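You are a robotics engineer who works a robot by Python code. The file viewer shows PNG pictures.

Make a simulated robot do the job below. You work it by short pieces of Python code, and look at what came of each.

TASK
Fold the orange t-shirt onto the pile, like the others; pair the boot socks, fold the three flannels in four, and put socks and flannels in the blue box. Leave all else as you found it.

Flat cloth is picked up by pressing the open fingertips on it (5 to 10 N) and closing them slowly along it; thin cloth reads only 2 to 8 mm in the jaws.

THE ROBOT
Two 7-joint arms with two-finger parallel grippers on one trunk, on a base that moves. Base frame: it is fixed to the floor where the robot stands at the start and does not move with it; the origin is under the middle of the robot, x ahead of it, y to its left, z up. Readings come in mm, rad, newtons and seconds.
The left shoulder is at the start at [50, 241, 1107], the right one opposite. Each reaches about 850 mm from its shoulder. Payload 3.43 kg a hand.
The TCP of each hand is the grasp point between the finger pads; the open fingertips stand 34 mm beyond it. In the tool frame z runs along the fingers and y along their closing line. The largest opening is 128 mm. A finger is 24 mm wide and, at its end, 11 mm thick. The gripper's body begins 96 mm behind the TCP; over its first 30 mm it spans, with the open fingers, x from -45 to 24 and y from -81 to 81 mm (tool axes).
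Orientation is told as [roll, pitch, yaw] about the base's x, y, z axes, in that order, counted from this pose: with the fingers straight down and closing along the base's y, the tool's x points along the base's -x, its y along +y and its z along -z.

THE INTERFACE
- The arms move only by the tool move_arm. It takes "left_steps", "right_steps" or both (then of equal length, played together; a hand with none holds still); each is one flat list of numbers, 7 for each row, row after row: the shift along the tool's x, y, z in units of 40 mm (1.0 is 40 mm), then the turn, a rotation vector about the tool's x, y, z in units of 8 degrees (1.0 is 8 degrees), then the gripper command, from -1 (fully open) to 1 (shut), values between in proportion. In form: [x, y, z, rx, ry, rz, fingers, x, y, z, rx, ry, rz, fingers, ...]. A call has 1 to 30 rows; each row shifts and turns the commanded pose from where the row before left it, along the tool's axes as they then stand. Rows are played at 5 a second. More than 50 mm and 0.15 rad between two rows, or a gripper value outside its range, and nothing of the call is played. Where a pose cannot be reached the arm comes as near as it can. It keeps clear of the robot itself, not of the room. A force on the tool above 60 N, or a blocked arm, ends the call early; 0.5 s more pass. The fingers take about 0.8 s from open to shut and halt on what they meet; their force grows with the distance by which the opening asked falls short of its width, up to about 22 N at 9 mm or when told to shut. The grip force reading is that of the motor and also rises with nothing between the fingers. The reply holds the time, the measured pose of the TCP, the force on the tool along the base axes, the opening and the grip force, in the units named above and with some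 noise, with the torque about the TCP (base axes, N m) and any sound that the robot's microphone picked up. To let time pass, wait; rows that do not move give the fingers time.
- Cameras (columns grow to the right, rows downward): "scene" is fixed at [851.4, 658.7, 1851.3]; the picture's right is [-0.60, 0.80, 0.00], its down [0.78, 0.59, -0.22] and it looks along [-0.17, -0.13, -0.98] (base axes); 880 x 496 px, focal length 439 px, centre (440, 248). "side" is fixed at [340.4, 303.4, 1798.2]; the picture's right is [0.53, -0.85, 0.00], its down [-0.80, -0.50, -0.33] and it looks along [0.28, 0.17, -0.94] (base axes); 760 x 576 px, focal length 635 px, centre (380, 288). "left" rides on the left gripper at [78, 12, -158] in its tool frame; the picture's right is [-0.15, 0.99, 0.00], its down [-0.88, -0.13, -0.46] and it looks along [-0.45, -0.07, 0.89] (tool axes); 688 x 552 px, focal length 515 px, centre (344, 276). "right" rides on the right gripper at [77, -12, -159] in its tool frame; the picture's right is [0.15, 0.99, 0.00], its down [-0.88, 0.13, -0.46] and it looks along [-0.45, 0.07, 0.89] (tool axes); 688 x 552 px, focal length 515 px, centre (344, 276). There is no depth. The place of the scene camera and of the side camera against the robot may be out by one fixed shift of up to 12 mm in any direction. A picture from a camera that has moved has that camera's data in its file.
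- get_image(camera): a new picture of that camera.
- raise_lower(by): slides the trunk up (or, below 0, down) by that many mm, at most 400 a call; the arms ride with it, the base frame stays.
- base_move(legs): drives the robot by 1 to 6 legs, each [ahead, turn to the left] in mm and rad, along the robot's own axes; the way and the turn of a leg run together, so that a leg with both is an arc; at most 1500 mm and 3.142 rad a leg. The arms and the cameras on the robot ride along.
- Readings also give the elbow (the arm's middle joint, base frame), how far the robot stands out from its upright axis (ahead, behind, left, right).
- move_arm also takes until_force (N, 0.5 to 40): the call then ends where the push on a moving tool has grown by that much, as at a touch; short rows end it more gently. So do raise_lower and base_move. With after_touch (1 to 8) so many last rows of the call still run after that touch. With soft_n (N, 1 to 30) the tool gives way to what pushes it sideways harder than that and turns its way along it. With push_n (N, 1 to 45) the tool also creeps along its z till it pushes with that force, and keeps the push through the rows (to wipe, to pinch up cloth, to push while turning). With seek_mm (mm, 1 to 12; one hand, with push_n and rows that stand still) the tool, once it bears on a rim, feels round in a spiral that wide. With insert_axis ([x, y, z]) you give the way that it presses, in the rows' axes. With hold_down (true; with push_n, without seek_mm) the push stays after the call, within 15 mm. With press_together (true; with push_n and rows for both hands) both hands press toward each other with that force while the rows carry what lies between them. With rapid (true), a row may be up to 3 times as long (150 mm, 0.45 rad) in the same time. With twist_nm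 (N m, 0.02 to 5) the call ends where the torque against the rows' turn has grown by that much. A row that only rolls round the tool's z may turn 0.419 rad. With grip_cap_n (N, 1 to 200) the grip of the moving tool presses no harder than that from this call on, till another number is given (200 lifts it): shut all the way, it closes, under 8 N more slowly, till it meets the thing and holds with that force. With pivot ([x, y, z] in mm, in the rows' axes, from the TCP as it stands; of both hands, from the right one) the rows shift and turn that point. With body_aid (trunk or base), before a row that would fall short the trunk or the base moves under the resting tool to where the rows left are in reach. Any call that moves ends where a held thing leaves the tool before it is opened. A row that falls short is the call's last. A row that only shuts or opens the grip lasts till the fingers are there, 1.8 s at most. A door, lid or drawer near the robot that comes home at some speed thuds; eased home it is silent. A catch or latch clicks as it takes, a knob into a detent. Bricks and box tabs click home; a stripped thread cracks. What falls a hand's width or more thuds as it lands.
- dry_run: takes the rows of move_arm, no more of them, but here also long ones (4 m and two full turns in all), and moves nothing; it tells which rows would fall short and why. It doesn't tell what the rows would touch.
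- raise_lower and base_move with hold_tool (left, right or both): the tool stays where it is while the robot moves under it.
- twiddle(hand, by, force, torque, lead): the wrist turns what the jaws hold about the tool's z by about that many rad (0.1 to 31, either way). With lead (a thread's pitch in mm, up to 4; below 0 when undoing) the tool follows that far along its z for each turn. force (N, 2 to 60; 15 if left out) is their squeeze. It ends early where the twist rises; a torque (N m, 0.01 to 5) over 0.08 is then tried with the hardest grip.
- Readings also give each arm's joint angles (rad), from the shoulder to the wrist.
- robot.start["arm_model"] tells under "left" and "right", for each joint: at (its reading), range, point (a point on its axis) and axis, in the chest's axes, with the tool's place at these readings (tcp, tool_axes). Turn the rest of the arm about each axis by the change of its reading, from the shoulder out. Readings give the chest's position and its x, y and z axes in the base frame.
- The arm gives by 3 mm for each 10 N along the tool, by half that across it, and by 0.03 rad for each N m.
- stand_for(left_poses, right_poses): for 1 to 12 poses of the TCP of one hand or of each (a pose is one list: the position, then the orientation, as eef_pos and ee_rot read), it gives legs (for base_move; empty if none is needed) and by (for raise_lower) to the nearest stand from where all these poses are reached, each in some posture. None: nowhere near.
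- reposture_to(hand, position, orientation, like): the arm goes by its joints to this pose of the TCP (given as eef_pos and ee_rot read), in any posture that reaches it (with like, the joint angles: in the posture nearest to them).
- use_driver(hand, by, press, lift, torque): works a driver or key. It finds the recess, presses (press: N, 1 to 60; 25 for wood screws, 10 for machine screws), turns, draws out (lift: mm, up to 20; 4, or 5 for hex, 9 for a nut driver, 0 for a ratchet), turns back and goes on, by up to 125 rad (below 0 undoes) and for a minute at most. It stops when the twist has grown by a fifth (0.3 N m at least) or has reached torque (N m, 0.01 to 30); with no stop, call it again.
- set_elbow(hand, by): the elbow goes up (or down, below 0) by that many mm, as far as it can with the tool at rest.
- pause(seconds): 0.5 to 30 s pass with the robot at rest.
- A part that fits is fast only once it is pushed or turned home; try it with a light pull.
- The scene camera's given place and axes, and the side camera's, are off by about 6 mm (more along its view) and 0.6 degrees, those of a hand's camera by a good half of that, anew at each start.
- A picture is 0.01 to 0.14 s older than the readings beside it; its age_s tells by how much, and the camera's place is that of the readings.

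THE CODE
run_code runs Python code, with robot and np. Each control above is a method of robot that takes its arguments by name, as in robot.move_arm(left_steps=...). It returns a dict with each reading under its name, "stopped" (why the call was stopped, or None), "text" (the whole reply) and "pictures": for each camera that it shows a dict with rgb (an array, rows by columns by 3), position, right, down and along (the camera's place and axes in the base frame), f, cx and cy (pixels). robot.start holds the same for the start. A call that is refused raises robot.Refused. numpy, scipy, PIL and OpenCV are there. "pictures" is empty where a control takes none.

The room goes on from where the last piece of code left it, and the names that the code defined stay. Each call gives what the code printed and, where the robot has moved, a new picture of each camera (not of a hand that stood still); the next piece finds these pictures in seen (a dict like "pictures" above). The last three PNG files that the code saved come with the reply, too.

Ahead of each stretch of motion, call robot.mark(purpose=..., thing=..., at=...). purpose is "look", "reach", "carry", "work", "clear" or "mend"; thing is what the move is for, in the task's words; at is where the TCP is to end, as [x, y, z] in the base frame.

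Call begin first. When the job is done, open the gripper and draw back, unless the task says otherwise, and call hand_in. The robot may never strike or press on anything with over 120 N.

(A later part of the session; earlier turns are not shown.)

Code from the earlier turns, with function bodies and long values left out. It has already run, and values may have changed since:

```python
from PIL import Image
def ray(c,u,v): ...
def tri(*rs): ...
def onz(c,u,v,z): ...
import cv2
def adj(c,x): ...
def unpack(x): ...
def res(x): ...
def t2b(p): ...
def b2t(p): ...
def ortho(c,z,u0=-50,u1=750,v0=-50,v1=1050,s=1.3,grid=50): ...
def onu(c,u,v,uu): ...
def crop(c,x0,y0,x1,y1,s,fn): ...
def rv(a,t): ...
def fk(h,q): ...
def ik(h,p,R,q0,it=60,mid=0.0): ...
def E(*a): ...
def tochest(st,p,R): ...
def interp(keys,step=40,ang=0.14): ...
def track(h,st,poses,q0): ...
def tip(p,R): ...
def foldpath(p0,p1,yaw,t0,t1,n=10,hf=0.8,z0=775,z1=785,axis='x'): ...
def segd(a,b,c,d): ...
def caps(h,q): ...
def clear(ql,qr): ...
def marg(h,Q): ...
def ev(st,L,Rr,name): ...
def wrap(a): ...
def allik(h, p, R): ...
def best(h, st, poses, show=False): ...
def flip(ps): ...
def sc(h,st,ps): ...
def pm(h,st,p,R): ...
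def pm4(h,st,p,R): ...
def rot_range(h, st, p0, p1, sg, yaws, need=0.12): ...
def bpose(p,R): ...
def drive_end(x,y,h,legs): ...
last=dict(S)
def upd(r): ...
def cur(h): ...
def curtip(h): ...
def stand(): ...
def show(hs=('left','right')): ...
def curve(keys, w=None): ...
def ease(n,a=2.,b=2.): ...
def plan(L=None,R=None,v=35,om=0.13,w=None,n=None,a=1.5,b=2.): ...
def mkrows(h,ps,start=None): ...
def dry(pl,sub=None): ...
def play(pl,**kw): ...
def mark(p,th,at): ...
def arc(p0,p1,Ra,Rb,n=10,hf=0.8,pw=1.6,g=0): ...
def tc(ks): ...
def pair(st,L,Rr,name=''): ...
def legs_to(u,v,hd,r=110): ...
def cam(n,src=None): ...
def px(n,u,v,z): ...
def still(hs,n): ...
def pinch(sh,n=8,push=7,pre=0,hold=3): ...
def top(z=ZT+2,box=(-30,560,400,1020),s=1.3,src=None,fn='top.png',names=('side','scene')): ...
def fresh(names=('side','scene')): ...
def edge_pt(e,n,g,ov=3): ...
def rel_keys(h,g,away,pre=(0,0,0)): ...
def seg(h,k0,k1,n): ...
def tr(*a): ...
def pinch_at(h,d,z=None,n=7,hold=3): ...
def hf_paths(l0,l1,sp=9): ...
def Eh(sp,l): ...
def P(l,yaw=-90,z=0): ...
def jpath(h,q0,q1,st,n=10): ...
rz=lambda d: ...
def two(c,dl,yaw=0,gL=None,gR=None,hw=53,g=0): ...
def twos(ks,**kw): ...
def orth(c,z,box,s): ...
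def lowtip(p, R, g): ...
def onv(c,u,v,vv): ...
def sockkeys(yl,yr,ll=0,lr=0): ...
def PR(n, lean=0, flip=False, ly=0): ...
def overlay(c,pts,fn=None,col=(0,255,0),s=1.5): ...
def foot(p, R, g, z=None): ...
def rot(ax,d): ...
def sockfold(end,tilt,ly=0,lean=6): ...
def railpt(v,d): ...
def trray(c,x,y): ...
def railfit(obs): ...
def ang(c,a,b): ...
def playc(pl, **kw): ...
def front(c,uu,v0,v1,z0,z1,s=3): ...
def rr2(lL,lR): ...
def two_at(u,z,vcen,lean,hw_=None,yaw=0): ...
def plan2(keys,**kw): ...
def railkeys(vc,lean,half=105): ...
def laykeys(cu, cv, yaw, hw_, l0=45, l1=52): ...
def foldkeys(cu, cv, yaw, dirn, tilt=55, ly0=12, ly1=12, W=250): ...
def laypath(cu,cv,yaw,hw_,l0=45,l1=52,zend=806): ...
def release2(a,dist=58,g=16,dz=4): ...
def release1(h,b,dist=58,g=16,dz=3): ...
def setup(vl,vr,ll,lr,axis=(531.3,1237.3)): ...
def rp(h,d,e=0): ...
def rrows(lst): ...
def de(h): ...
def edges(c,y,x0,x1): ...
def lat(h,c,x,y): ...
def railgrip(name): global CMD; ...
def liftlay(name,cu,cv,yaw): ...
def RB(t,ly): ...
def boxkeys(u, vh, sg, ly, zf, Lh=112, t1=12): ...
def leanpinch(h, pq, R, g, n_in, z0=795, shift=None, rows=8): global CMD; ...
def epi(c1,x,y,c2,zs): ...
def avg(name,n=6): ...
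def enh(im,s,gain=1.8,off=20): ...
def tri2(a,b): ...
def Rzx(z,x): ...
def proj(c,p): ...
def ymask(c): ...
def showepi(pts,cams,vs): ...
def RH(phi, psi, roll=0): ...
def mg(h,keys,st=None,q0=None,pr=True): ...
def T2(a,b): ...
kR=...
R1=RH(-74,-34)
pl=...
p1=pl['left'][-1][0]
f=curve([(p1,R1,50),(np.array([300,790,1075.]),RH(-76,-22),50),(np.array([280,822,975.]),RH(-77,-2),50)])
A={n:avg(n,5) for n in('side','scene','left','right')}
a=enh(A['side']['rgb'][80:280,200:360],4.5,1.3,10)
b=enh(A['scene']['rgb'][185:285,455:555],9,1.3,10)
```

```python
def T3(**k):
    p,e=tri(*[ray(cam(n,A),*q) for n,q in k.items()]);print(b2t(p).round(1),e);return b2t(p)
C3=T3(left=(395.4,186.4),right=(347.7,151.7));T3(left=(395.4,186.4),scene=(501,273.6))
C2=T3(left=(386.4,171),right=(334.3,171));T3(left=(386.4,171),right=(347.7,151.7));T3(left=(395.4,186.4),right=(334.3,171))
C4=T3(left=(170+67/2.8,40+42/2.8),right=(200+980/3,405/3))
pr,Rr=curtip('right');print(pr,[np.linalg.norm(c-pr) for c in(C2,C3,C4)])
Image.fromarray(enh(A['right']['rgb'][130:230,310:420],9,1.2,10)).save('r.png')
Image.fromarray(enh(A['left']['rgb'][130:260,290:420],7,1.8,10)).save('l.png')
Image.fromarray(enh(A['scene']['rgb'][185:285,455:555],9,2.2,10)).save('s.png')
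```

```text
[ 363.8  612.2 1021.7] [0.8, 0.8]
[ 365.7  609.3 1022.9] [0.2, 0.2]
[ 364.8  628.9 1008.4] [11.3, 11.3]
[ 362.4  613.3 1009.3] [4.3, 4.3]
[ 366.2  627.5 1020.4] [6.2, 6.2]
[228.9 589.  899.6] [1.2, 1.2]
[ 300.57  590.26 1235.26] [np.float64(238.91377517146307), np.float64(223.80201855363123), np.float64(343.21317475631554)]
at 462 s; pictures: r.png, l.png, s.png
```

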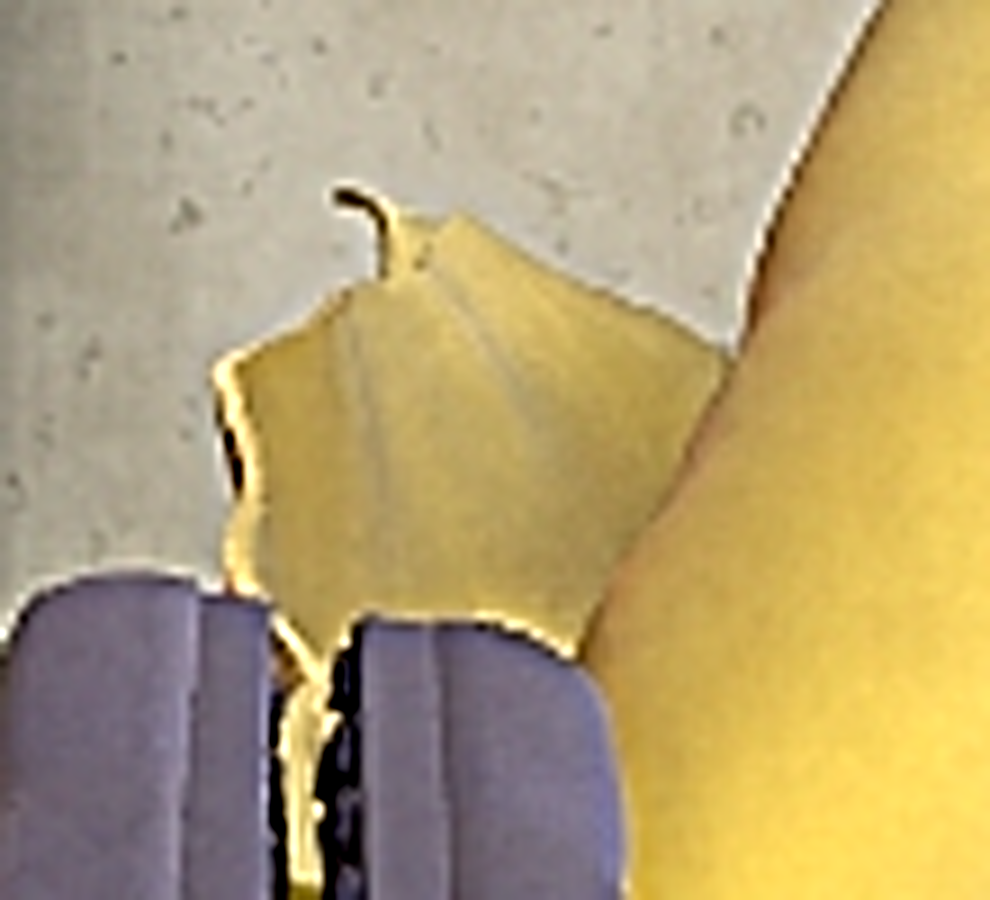

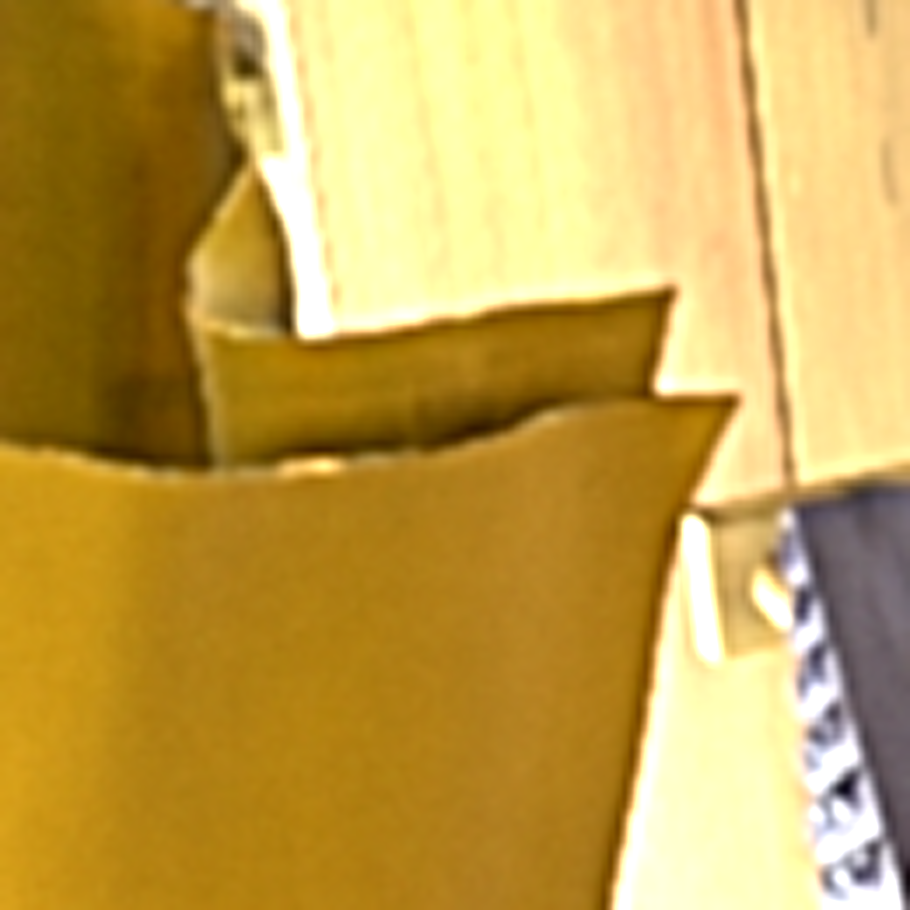

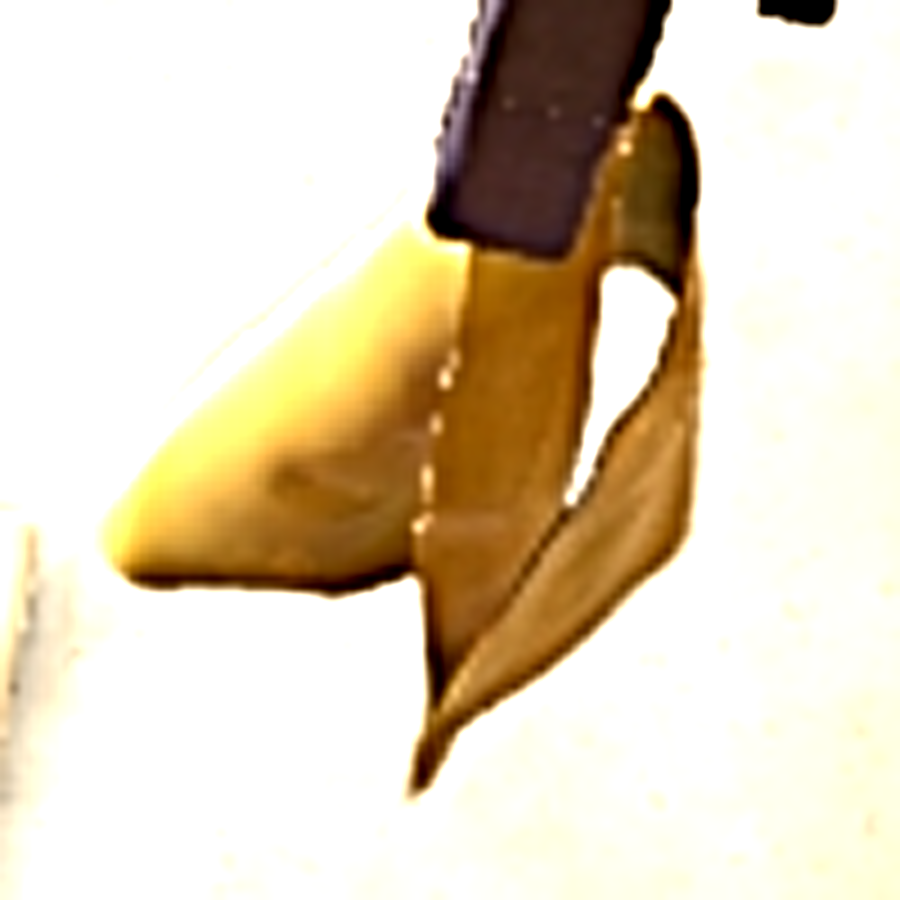

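```python
S_=lambda x,y:(455+x/9,185+y/9)
L_=lambda x,y:(170+x/2.8,40+y/2.8)
def curve3(c1,pts1,c2,pts2):
    # match polyline samples by the smallest ray distance
    P2=np.array(pts2,float);t=np.linspace(0,len(P2)-1,200);P2=np.c_[np.interp(t,range(len(P2)),P2[:,0]),np.interp(t,range(len(P2)),P2[:,1])]
    out=[]
    for q in pts1:
        b=min((tri(ray(c1,*q),ray(c2,*r)) for r in P2),key=lambda x:x[1][0]);out.append(b2t(b[0]));print(out[-1].round(1),b[1])
    return np.array(out)
print('edge b');Eb=curve3(cam('scene',A),[S_(415,797),S_(445,700),S_(510,590),S_(570,500),S_(630,405),S_(680,300)],A['left'],[L_(631,410),L_(610,460),L_(585,610),L_(563,760),L_(545,860),L_(500,1010),L_(490,1050)])
print('hem');Hm=curve3(cam('scene',A),[S_(460,720),S_(560,660),S_(688,540)],A['left'],[L_(631,410),L_(570,413),L_(500,433),L_(400,440),L_(280,412),L_(180,400)])
st=stand()
for th in(90,105,120,135):
    for p in([330,600,1235],[290,600,1200]):
        print(th,p,end=' ');mg('right',[(pr,Rr),(np.array(p,float),rz(th)@Rr)])
for phi in(-80,-95,-110):
    print(phi,end=' ');mg('left',[curtip('left'),(np.array([270,640,1080.]),RH(phi,-5)),(np.array([270,640,1000.]),RH(phi,-5))])
```

```text
edge b
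[ 365.5  609.5 1022.9] [0.2, 0.2]
[ 351.2  608.4 1057.5] [0.1, 0.1]
[ 336.9  612.2 1102.2] [0.2, 0.2]
[ 325.9  616.2 1136.7] [0.0, 0.0]
[ 314.6  619.9 1166.6] [0.1, 0.1]
[ 302.3  621.5 1192.9] [0.3, 0.3]
hem
[ 346.4  616.3 1018.2] [0.0, 0.0]
[ 327.9  635.5 1013.3] [0.1, 0.1]
[ 293.1  659.4 1003.8] [0.1, 0.1]
90 [330, 600, 1235] right margin 0.28 joint (np.int64(12), np.int64(5)) of 13 err [0.1 0. ] qend [ 2.1   0.22 -1.61  0.91  2.19 -1.73 -2.37]
90 [290, 600, 1200] right margin 0.36 joint (np.int64(0), np.int64(5)) of 13 err [0.04 0.  ] qend [ 2.04  0.37 -1.54  1.27  2.13 -1.63 -2.18]
105 [330, 600, 1235] right margin 0.17 joint (np.int64(14), np.int64(5)) of 15 err [0.17 0.  ] qend [ 2.08  0.13 -1.61  0.72  2.2  -1.84 -2.69]
105 [290, 600, 1200] right margin 0.29 joint (np.int64(14), np.int64(5)) of 15 err [0.09 0.  ] qend [ 2.02  0.31 -1.54  1.15  2.17 -1.71 -2.49]
120 [330, 600, 1235] right margin 0.03 joint (np.int64(15), np.int64(6)) of 16 err [5.96 0.06] qend [ 2.02 -0.01 -1.45  0.47  2.03 -1.98 -2.97]
120 [290, 600, 1200] right margin 0.18 joint (np.int64(15), np.int64(5)) of 16 err [0.17 0.  ] qend [ 1.98  0.24 -1.49  1.    2.14 -1.83 -2.77]
135 [330, 600, 1235] right margin 0.03 joint (np.int64(15), np.int64(6)) of 18 err [21.1   0.38] qend [ 1.99 -0.08 -1.31  0.34  1.88 -1.98 -2.97]
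135 [290, 600, 1200] right margin 0.03 joint (np.int64(17), np.int64(6)) of 18 err [6.68 0.07] qend [ 1.9   0.13 -1.3   0.86  1.97 -1.98 -2.97]
-80 left margin 0.5 joint (np.int64(0), np.int64(4)) of 10 err [0.15 0.  ] qend [ 0.23  0.41 -0.26  1.79  1.77 -1.08 -1.16]
-95 left margin 0.5 joint (np.int64(0), np.int64(4)) of 10 err [0.15 0.  ] qend [ 0.45  0.38 -0.33  1.49  1.92 -1.37 -1.31]
-110 left margin 0.42 joint (np.int64(9), np.int64(5)) of 10 err [0.15 0.  ] qend [ 0.74  0.37 -0.59  1.12  2.13 -1.58 -1.5 ]
at 462 s; pictures: none, as the robot has not moved
```

```python
th=95;pr2=np.array([295,590,1205.]);Rr2=rz(th)@Rr
mv=lambda q:pr2+rz(th)@(q-pr)
print(mv(C3),mv(Eb[2]))
Rg=RH(-98,-18)
kL=(mv(Eb[2])+[-6,0,0]-Rg[:,2]*85,Rg,30)
pl=plan(L=[kL],R=[(pr2,Rr2,0)],v=16,om=0.09,a=4,b=6)
Ql,_=track('left',st,tc(pl['left']),last['left_joint angles']);Qr,_=track('right',st,tc(pl['right']),last['right_joint angles'])
print('clear',min(round(clear(a,b)) for a,b in zip(Ql,Qr)),Ql[-1],Qr[-1])
d=dry(pl)
if 'every row' in d['text']:
    mark('mend','yellow flannel',tip(*kL[:2])[0]);play(pl);show()
```

```text
[267.59 651.11 991.46] [ 269.95  624.23 1071.93]
clear 120 [ 0.78  0.65 -0.45  1.59  2.05 -1.46 -1.03] [ 2.05  0.36 -1.56  1.2   2.16 -1.67 -2.32]
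dry 24 rows: every row is in reach
["left joints allow a turn about the tool's z of: [2.094, -4.538]", "right joints allow a turn about the tool's z of: [5.585, -0.698]"]
miss {'left': [0.3, -1.4, 0.2], 'right': [0.2, -0.4, 0.1]}
t 466.9 stopped None stand [-196.11  646.77   -1.91 1222.8 ]
  left tip [ 275.53  702.85 1098.44] z [-0.13 -0.94 -0.31] x [ 0.05  0.31 -0.95] F [ 5.92 -1.23  5.2 ] gap 31.4 gf 0.1 q [ 0.92  0.82 -0.75  1.61  2.26 -1.28 -1.13]
  right tip [ 295.18  589.59 1205.06] z [-0.03  0.31 -0.95] x [ 1.    0.09 -0.  ] F [0.37 1.81 0.9 ] gap 2.1 gf 7.7 q [ 1.84  0.34 -1.19  1.22  1.89 -1.85 -2.21]
at 467 s; pictures: scene, right, left, side
```

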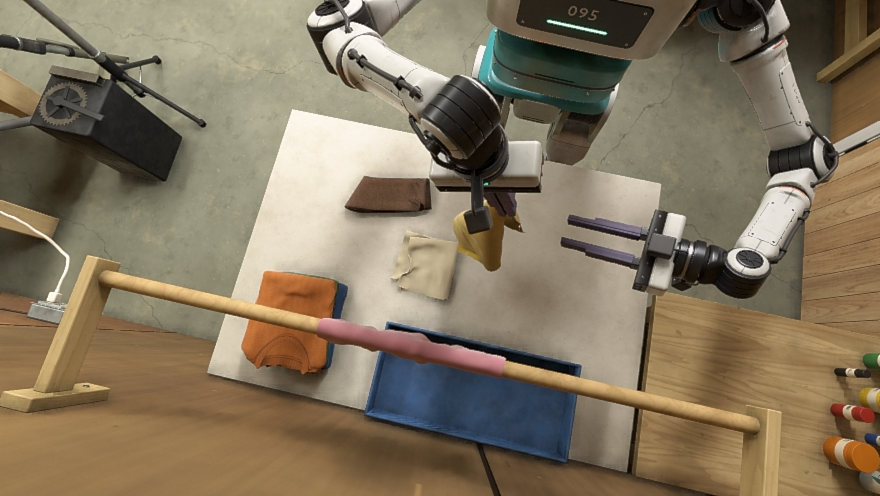

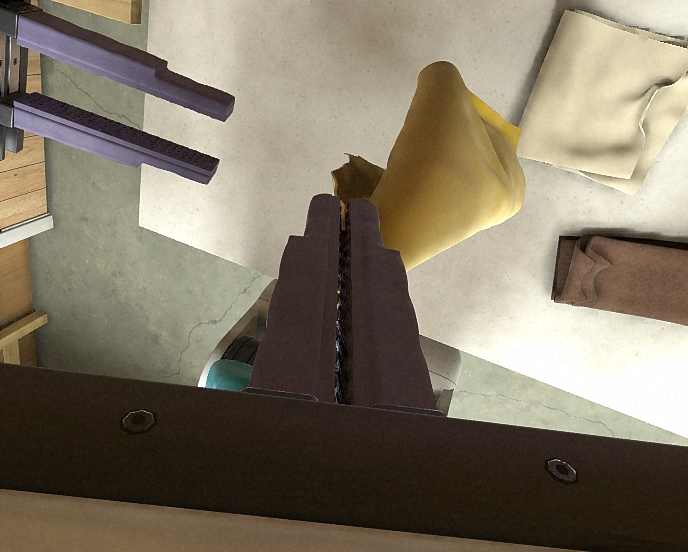

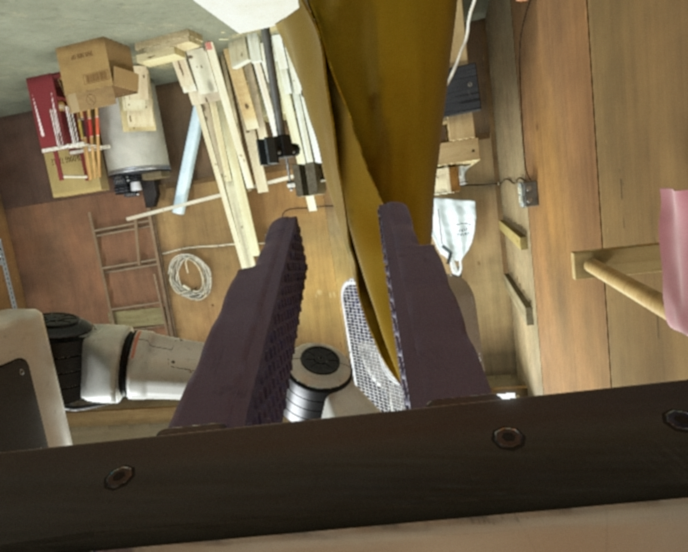

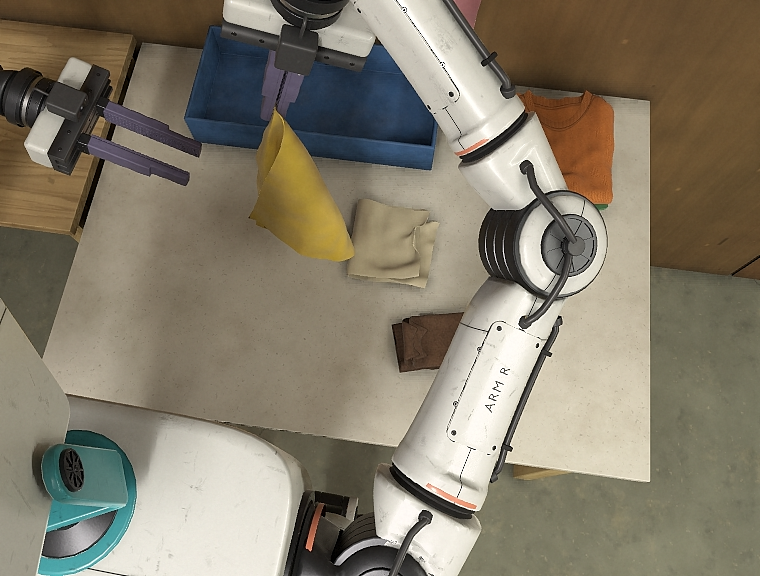

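```python
A0=A
A={n:avg(n,5) for n in('side','scene','left','right')}
im=enh(A['left']['rgb'][0:420,230:500],2.6,2.0,10)
im2=im.copy()
for q in Eb:
    x,y=proj(A['left'],mv(q));cv2.circle(im2,(int((x-230)*2.6),int(y*2.6)),4,(255,0,0),-1)
for q in Hm:
    x,y=proj(A['left'],mv(q));cv2.circle(im2,(int((x-230)*2.6),int(y*2.6)),4,(0,0,255),-1)
Image.fromarray(np.hstack([im,im2])).save('l.png')
a=enh(A['side']['rgb'][90:290,220:380],4.5,1.3,10);b=enh(A['right']['rgb'][130:230,310:410],9,1.6,10)
Image.fromarray(np.hstack([a,b])).save('s.png')
```

```text
at 467 s; pictures: l.png, s.png
```

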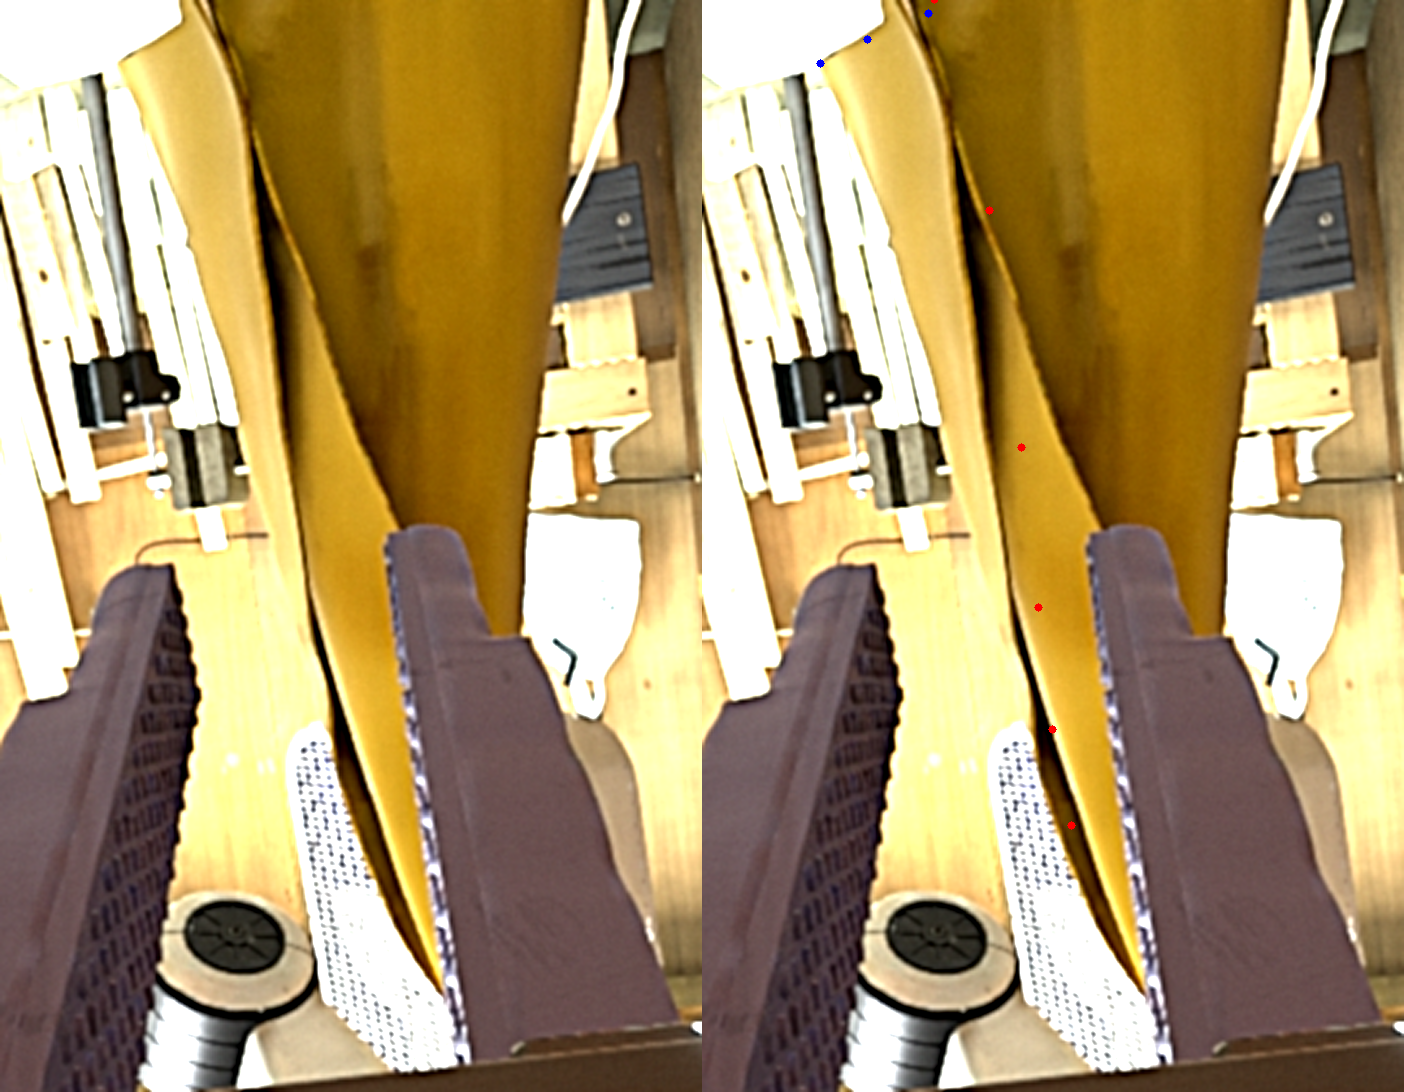

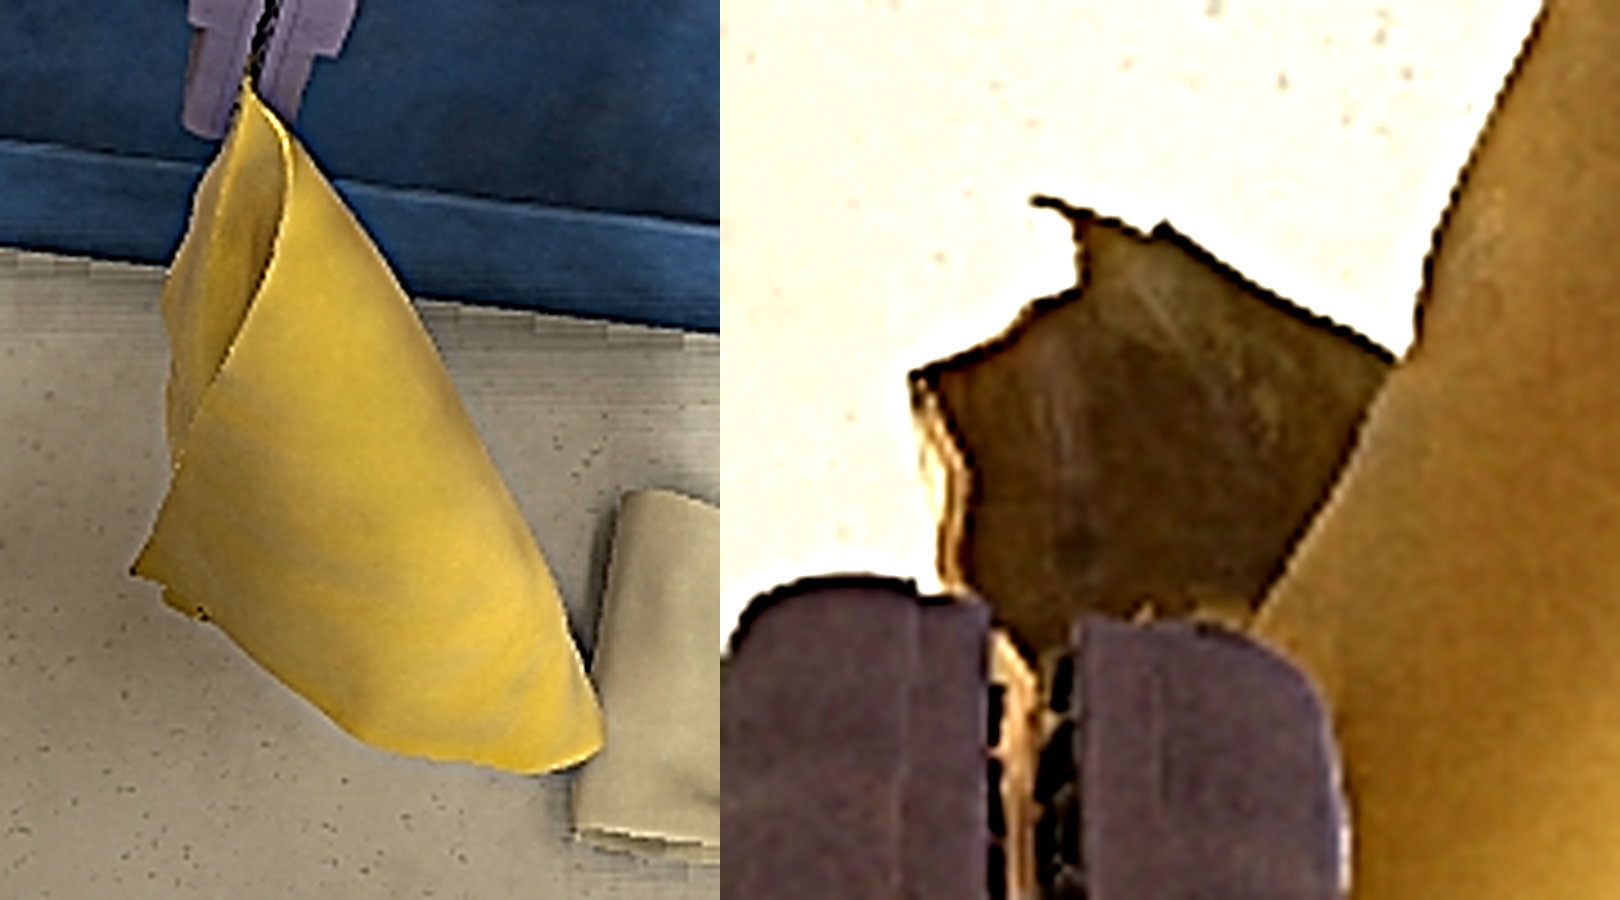

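```python
pl_,Rl=curtip('left');pr,Rr=curtip('right');cs=cam('side',A);print(b2t(cs['position']))
print('left tips pred',[proj(cs,pl_+sg*Rl[:,1]*21).round(1) for sg in(1,-1)],'right tip pred',[proj(cs,pr+sg*Rr[:,1]*6.5).round(1) for sg in(1,-1)])
Image.fromarray(enh(A['side']['rgb'][80:240,150:330],6,1.3,10)).save('s.png')
off=np.array([5.8,-1.6])
S_=lambda x,y:(220+x/4.5-off[0],90+y/4.5-off[1])
L_=lambda x,y:(230+x/2.6,y/2.6)
print('b');Eb2=curve3(cs,[S_(135,570),S_(178,470),S_(220,370),S_(255,300),S_(282,230)],A['left'],[L_(170,-80),L_(205,20),L_(250,130),L_(270,280),L_(285,420),L_(310,590),L_(340,760),L_(400,910),L_(445,1000)])
print('a');Ea2=curve3(cs,[S_(172,450),S_(166,380),S_(166,280),S_(195,200)],A['left'],[L_(215,20),L_(260,150),L_(318,300),L_(400,530),L_(460,720),L_(520,920)])
print([proj(cs,mv(q)).round(1)+off for q in Eb])
```

```text
[ -94.    408.39 1808.71]
left tips pred [array([196.2, 153.9]), array([184. , 182.1])] right tip pred [array([272.6, 117.4]), array([260.9, 114.8])]
b
[263.6 653.1 989.5] [0.0, 0.0]
[ 263.7  624.8 1064.8] [0.0, 0.0]
[ 260.4  599.3 1134.9] [0.2, 0.2]
[ 263.4  584.6 1169.8] [0.2, 0.2]
[ 268.5  574.4 1196.5] [0.0, 0.0]
a
[ 276.6  631.9 1051.1] [0.1, 0.1]
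[ 283.1  629.  1082.1] [0.0, 0.0]
[ 290.5  622.  1125.6] [0.1, 0.1]
[ 294.8  608.  1161.7] [0.0, 0.0]
[array([242.2, 202.2]), array([247.4, 190.1]), array([251.1, 176.5]), array([254. , 165.7]), array([258.2, 155.9]), array([264.5, 145.3])]
at 467 s; pictures: s.png
```

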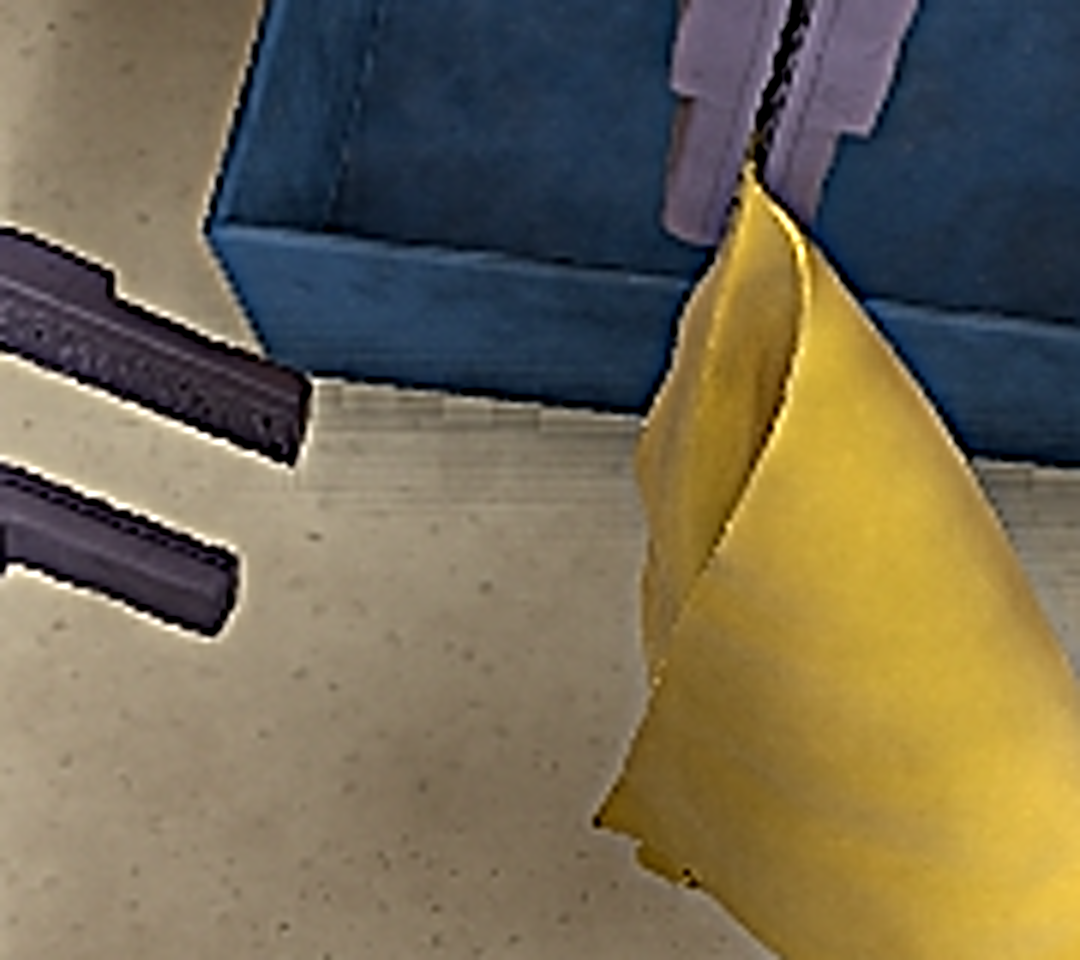

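```python
g=last['left_finger_gap']
print([proj(A['left'],pl_+sg*Rl[:,1]*g/2+Rl[:,0]*xx).round(1) for sg in(-1,1) for xx in(10,12)],'y',Rl[:,1])
eb=lambda z:np.array([np.interp(z,Eb2[:,2],Eb2[:,0]),np.interp(z,Eb2[:,2],Eb2[:,1]),z])
y_=Rl[:,1]*np.sign(Rl[0,1])   # toward +u
k=lambda z,d,e:(eb(z)+Rl[:,2]*d+y_*(e-g/2),Rl,30)
ks=[k(1116,-30,6),k(1114,4,6),k(1098,20,6),k(1055,24,5),k(1016,24,5)]
print([x[0].round(1) for x in ks])
pl=plan(L=ks,v=14,a=2,b=3);dry(pl)
```

```text
[array([300.3, 214.9]), array([299.3, 210.2]), array([379. , 203.7]), array([378.4, 198.9])] y [ 0.99 -0.14  0.  ]
[array([ 255.6,  635.8, 1125.3]), array([ 251.2,  604.5, 1112.7]), array([ 249.9,  595.3, 1091.8]), array([ 249.9,  607.4, 1047.5]), array([ 249.8,  622.1, 1008.5])]
dry 20 rows: every row is in reach
at 467 s; pictures: scene, side
```

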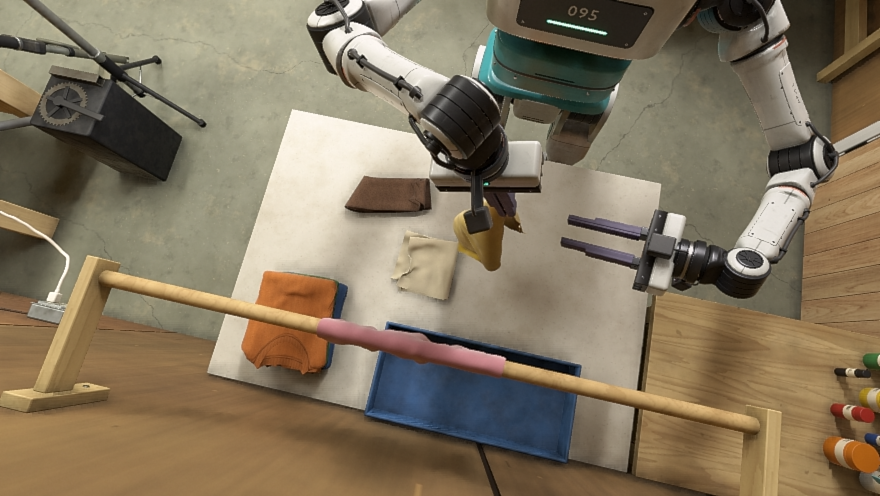

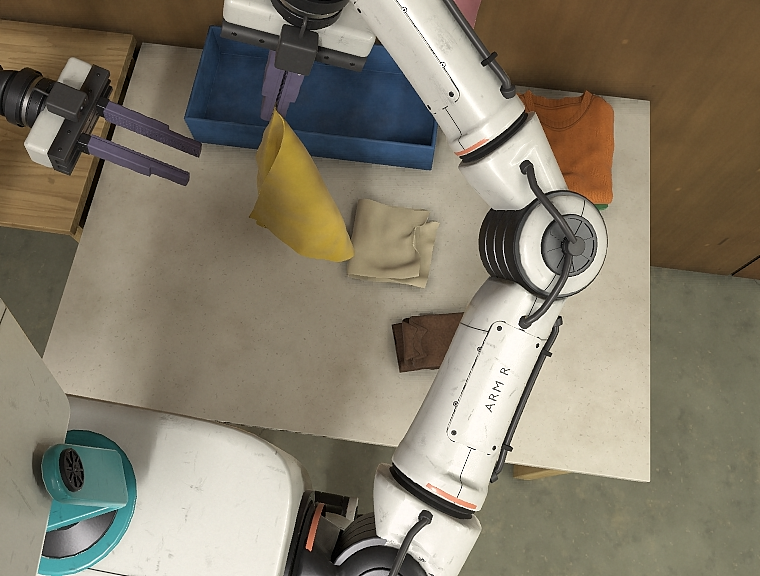

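```python
mark('mend','yellow flannel',tip(*ks[-1][:2])[0]);play(pl);show()
A={n:avg(n,3) for n in('side','left','right')}
a=enh(A['side']['rgb'][110:290,190:370],5,1.3,10);b=enh(A['right']['rgb'][80:260,260:440],5,1.6,10)
Image.fromarray(np.hstack([a,b])).save('s.png')
```

```text
["left joints allow a turn about the tool's z of: [1.92, -4.538]"]
miss {'left': [0.5, 0.4, -0.3]}
t 471.8 stopped None stand [-196.11  646.77   -1.91 1221.  ]
  left tip [ 250.31  622.45 1008.24] z [-0.13 -0.94 -0.31] x [ 0.05  0.31 -0.95] F [ 6.3  -1.84  4.9 ] gap 31.4 gf 0.1 q [ 0.78  0.69 -0.87  1.67  2.1  -1.06 -1.18]
  right tip [ 295.26  589.46 1205.16] z [-0.03  0.31 -0.95] x [ 1.    0.09 -0.  ] F [0.84 2.36 0.  ] gap 2.1 gf 8.4 q [ 1.85  0.33 -1.19  1.22  1.89 -1.85 -2.21]
at 472 s; pictures: scene, left, side, s.png
```

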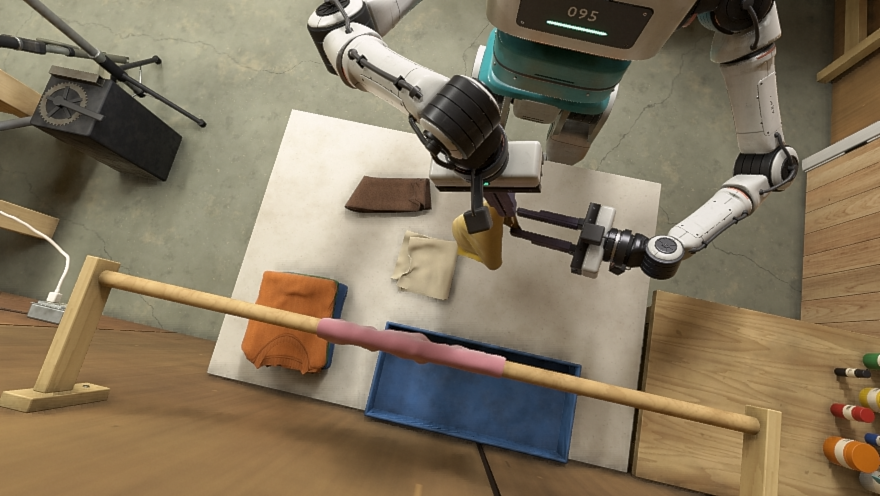

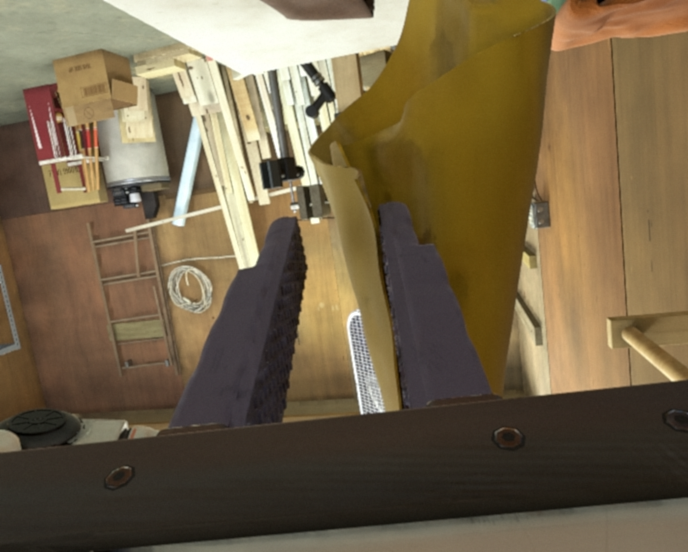

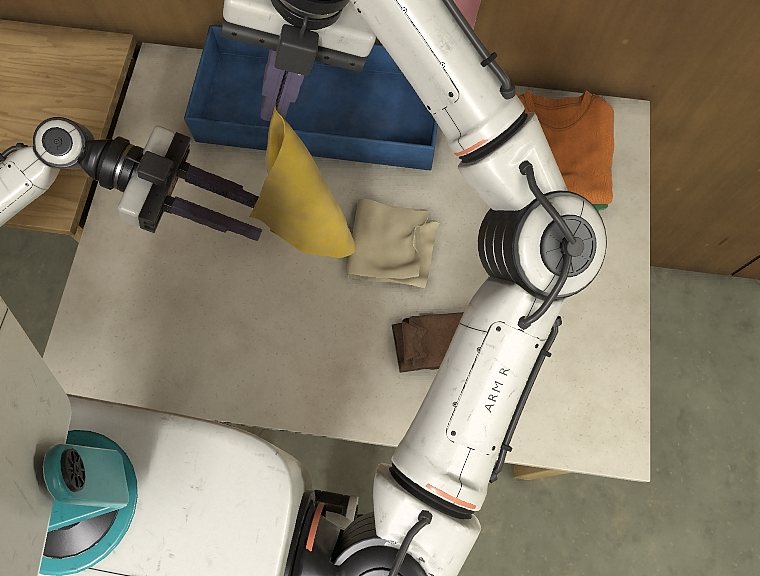

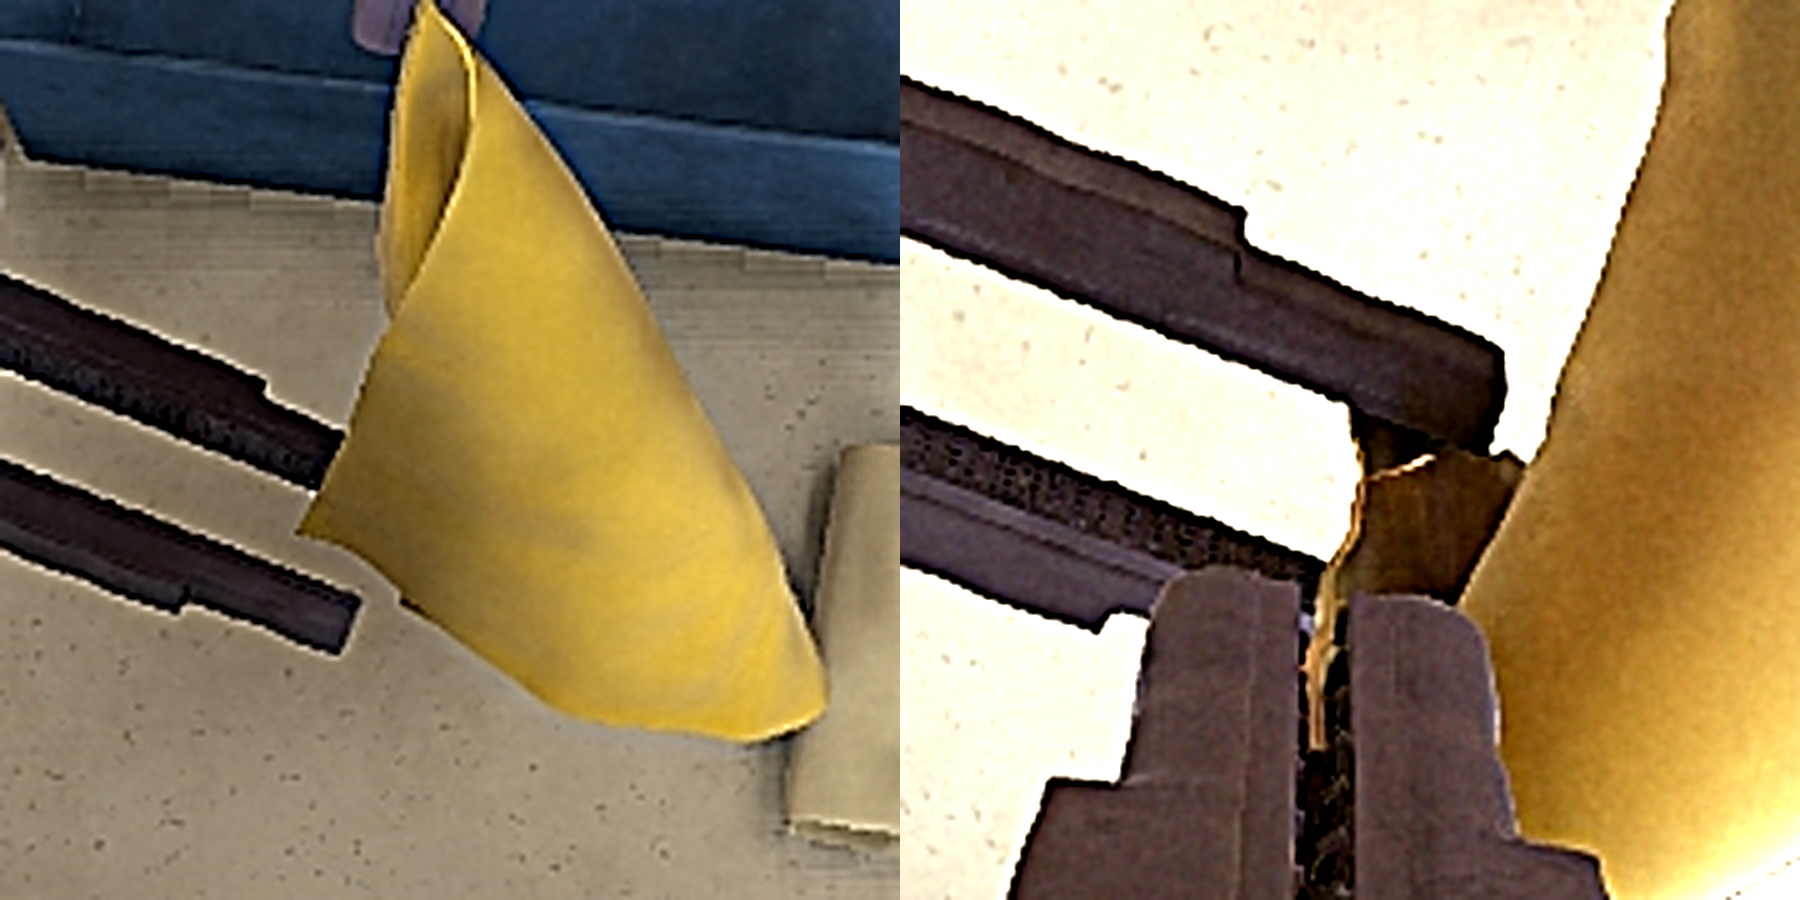

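```python
A={n:avg(n,8) for n in('side','left','right','scene')}
Image.fromarray(enh(A['left']['rgb'][100:280,280:450],6,2.4,20)).save('l.png')
Image.fromarray(enh(A['right']['rgb'][130:230,310:410],10,2.6,10)).save('r.png')
Image.fromarray(np.hstack([enh(A['side']['rgb'][185:255,230:300],12,1.6,10),enh(A['scene']['rgb'][195:255,485:545],14,2.2,10)])).save('s.png')
```

```text
at 472 s; pictures: l.png, r.png, s.png
```

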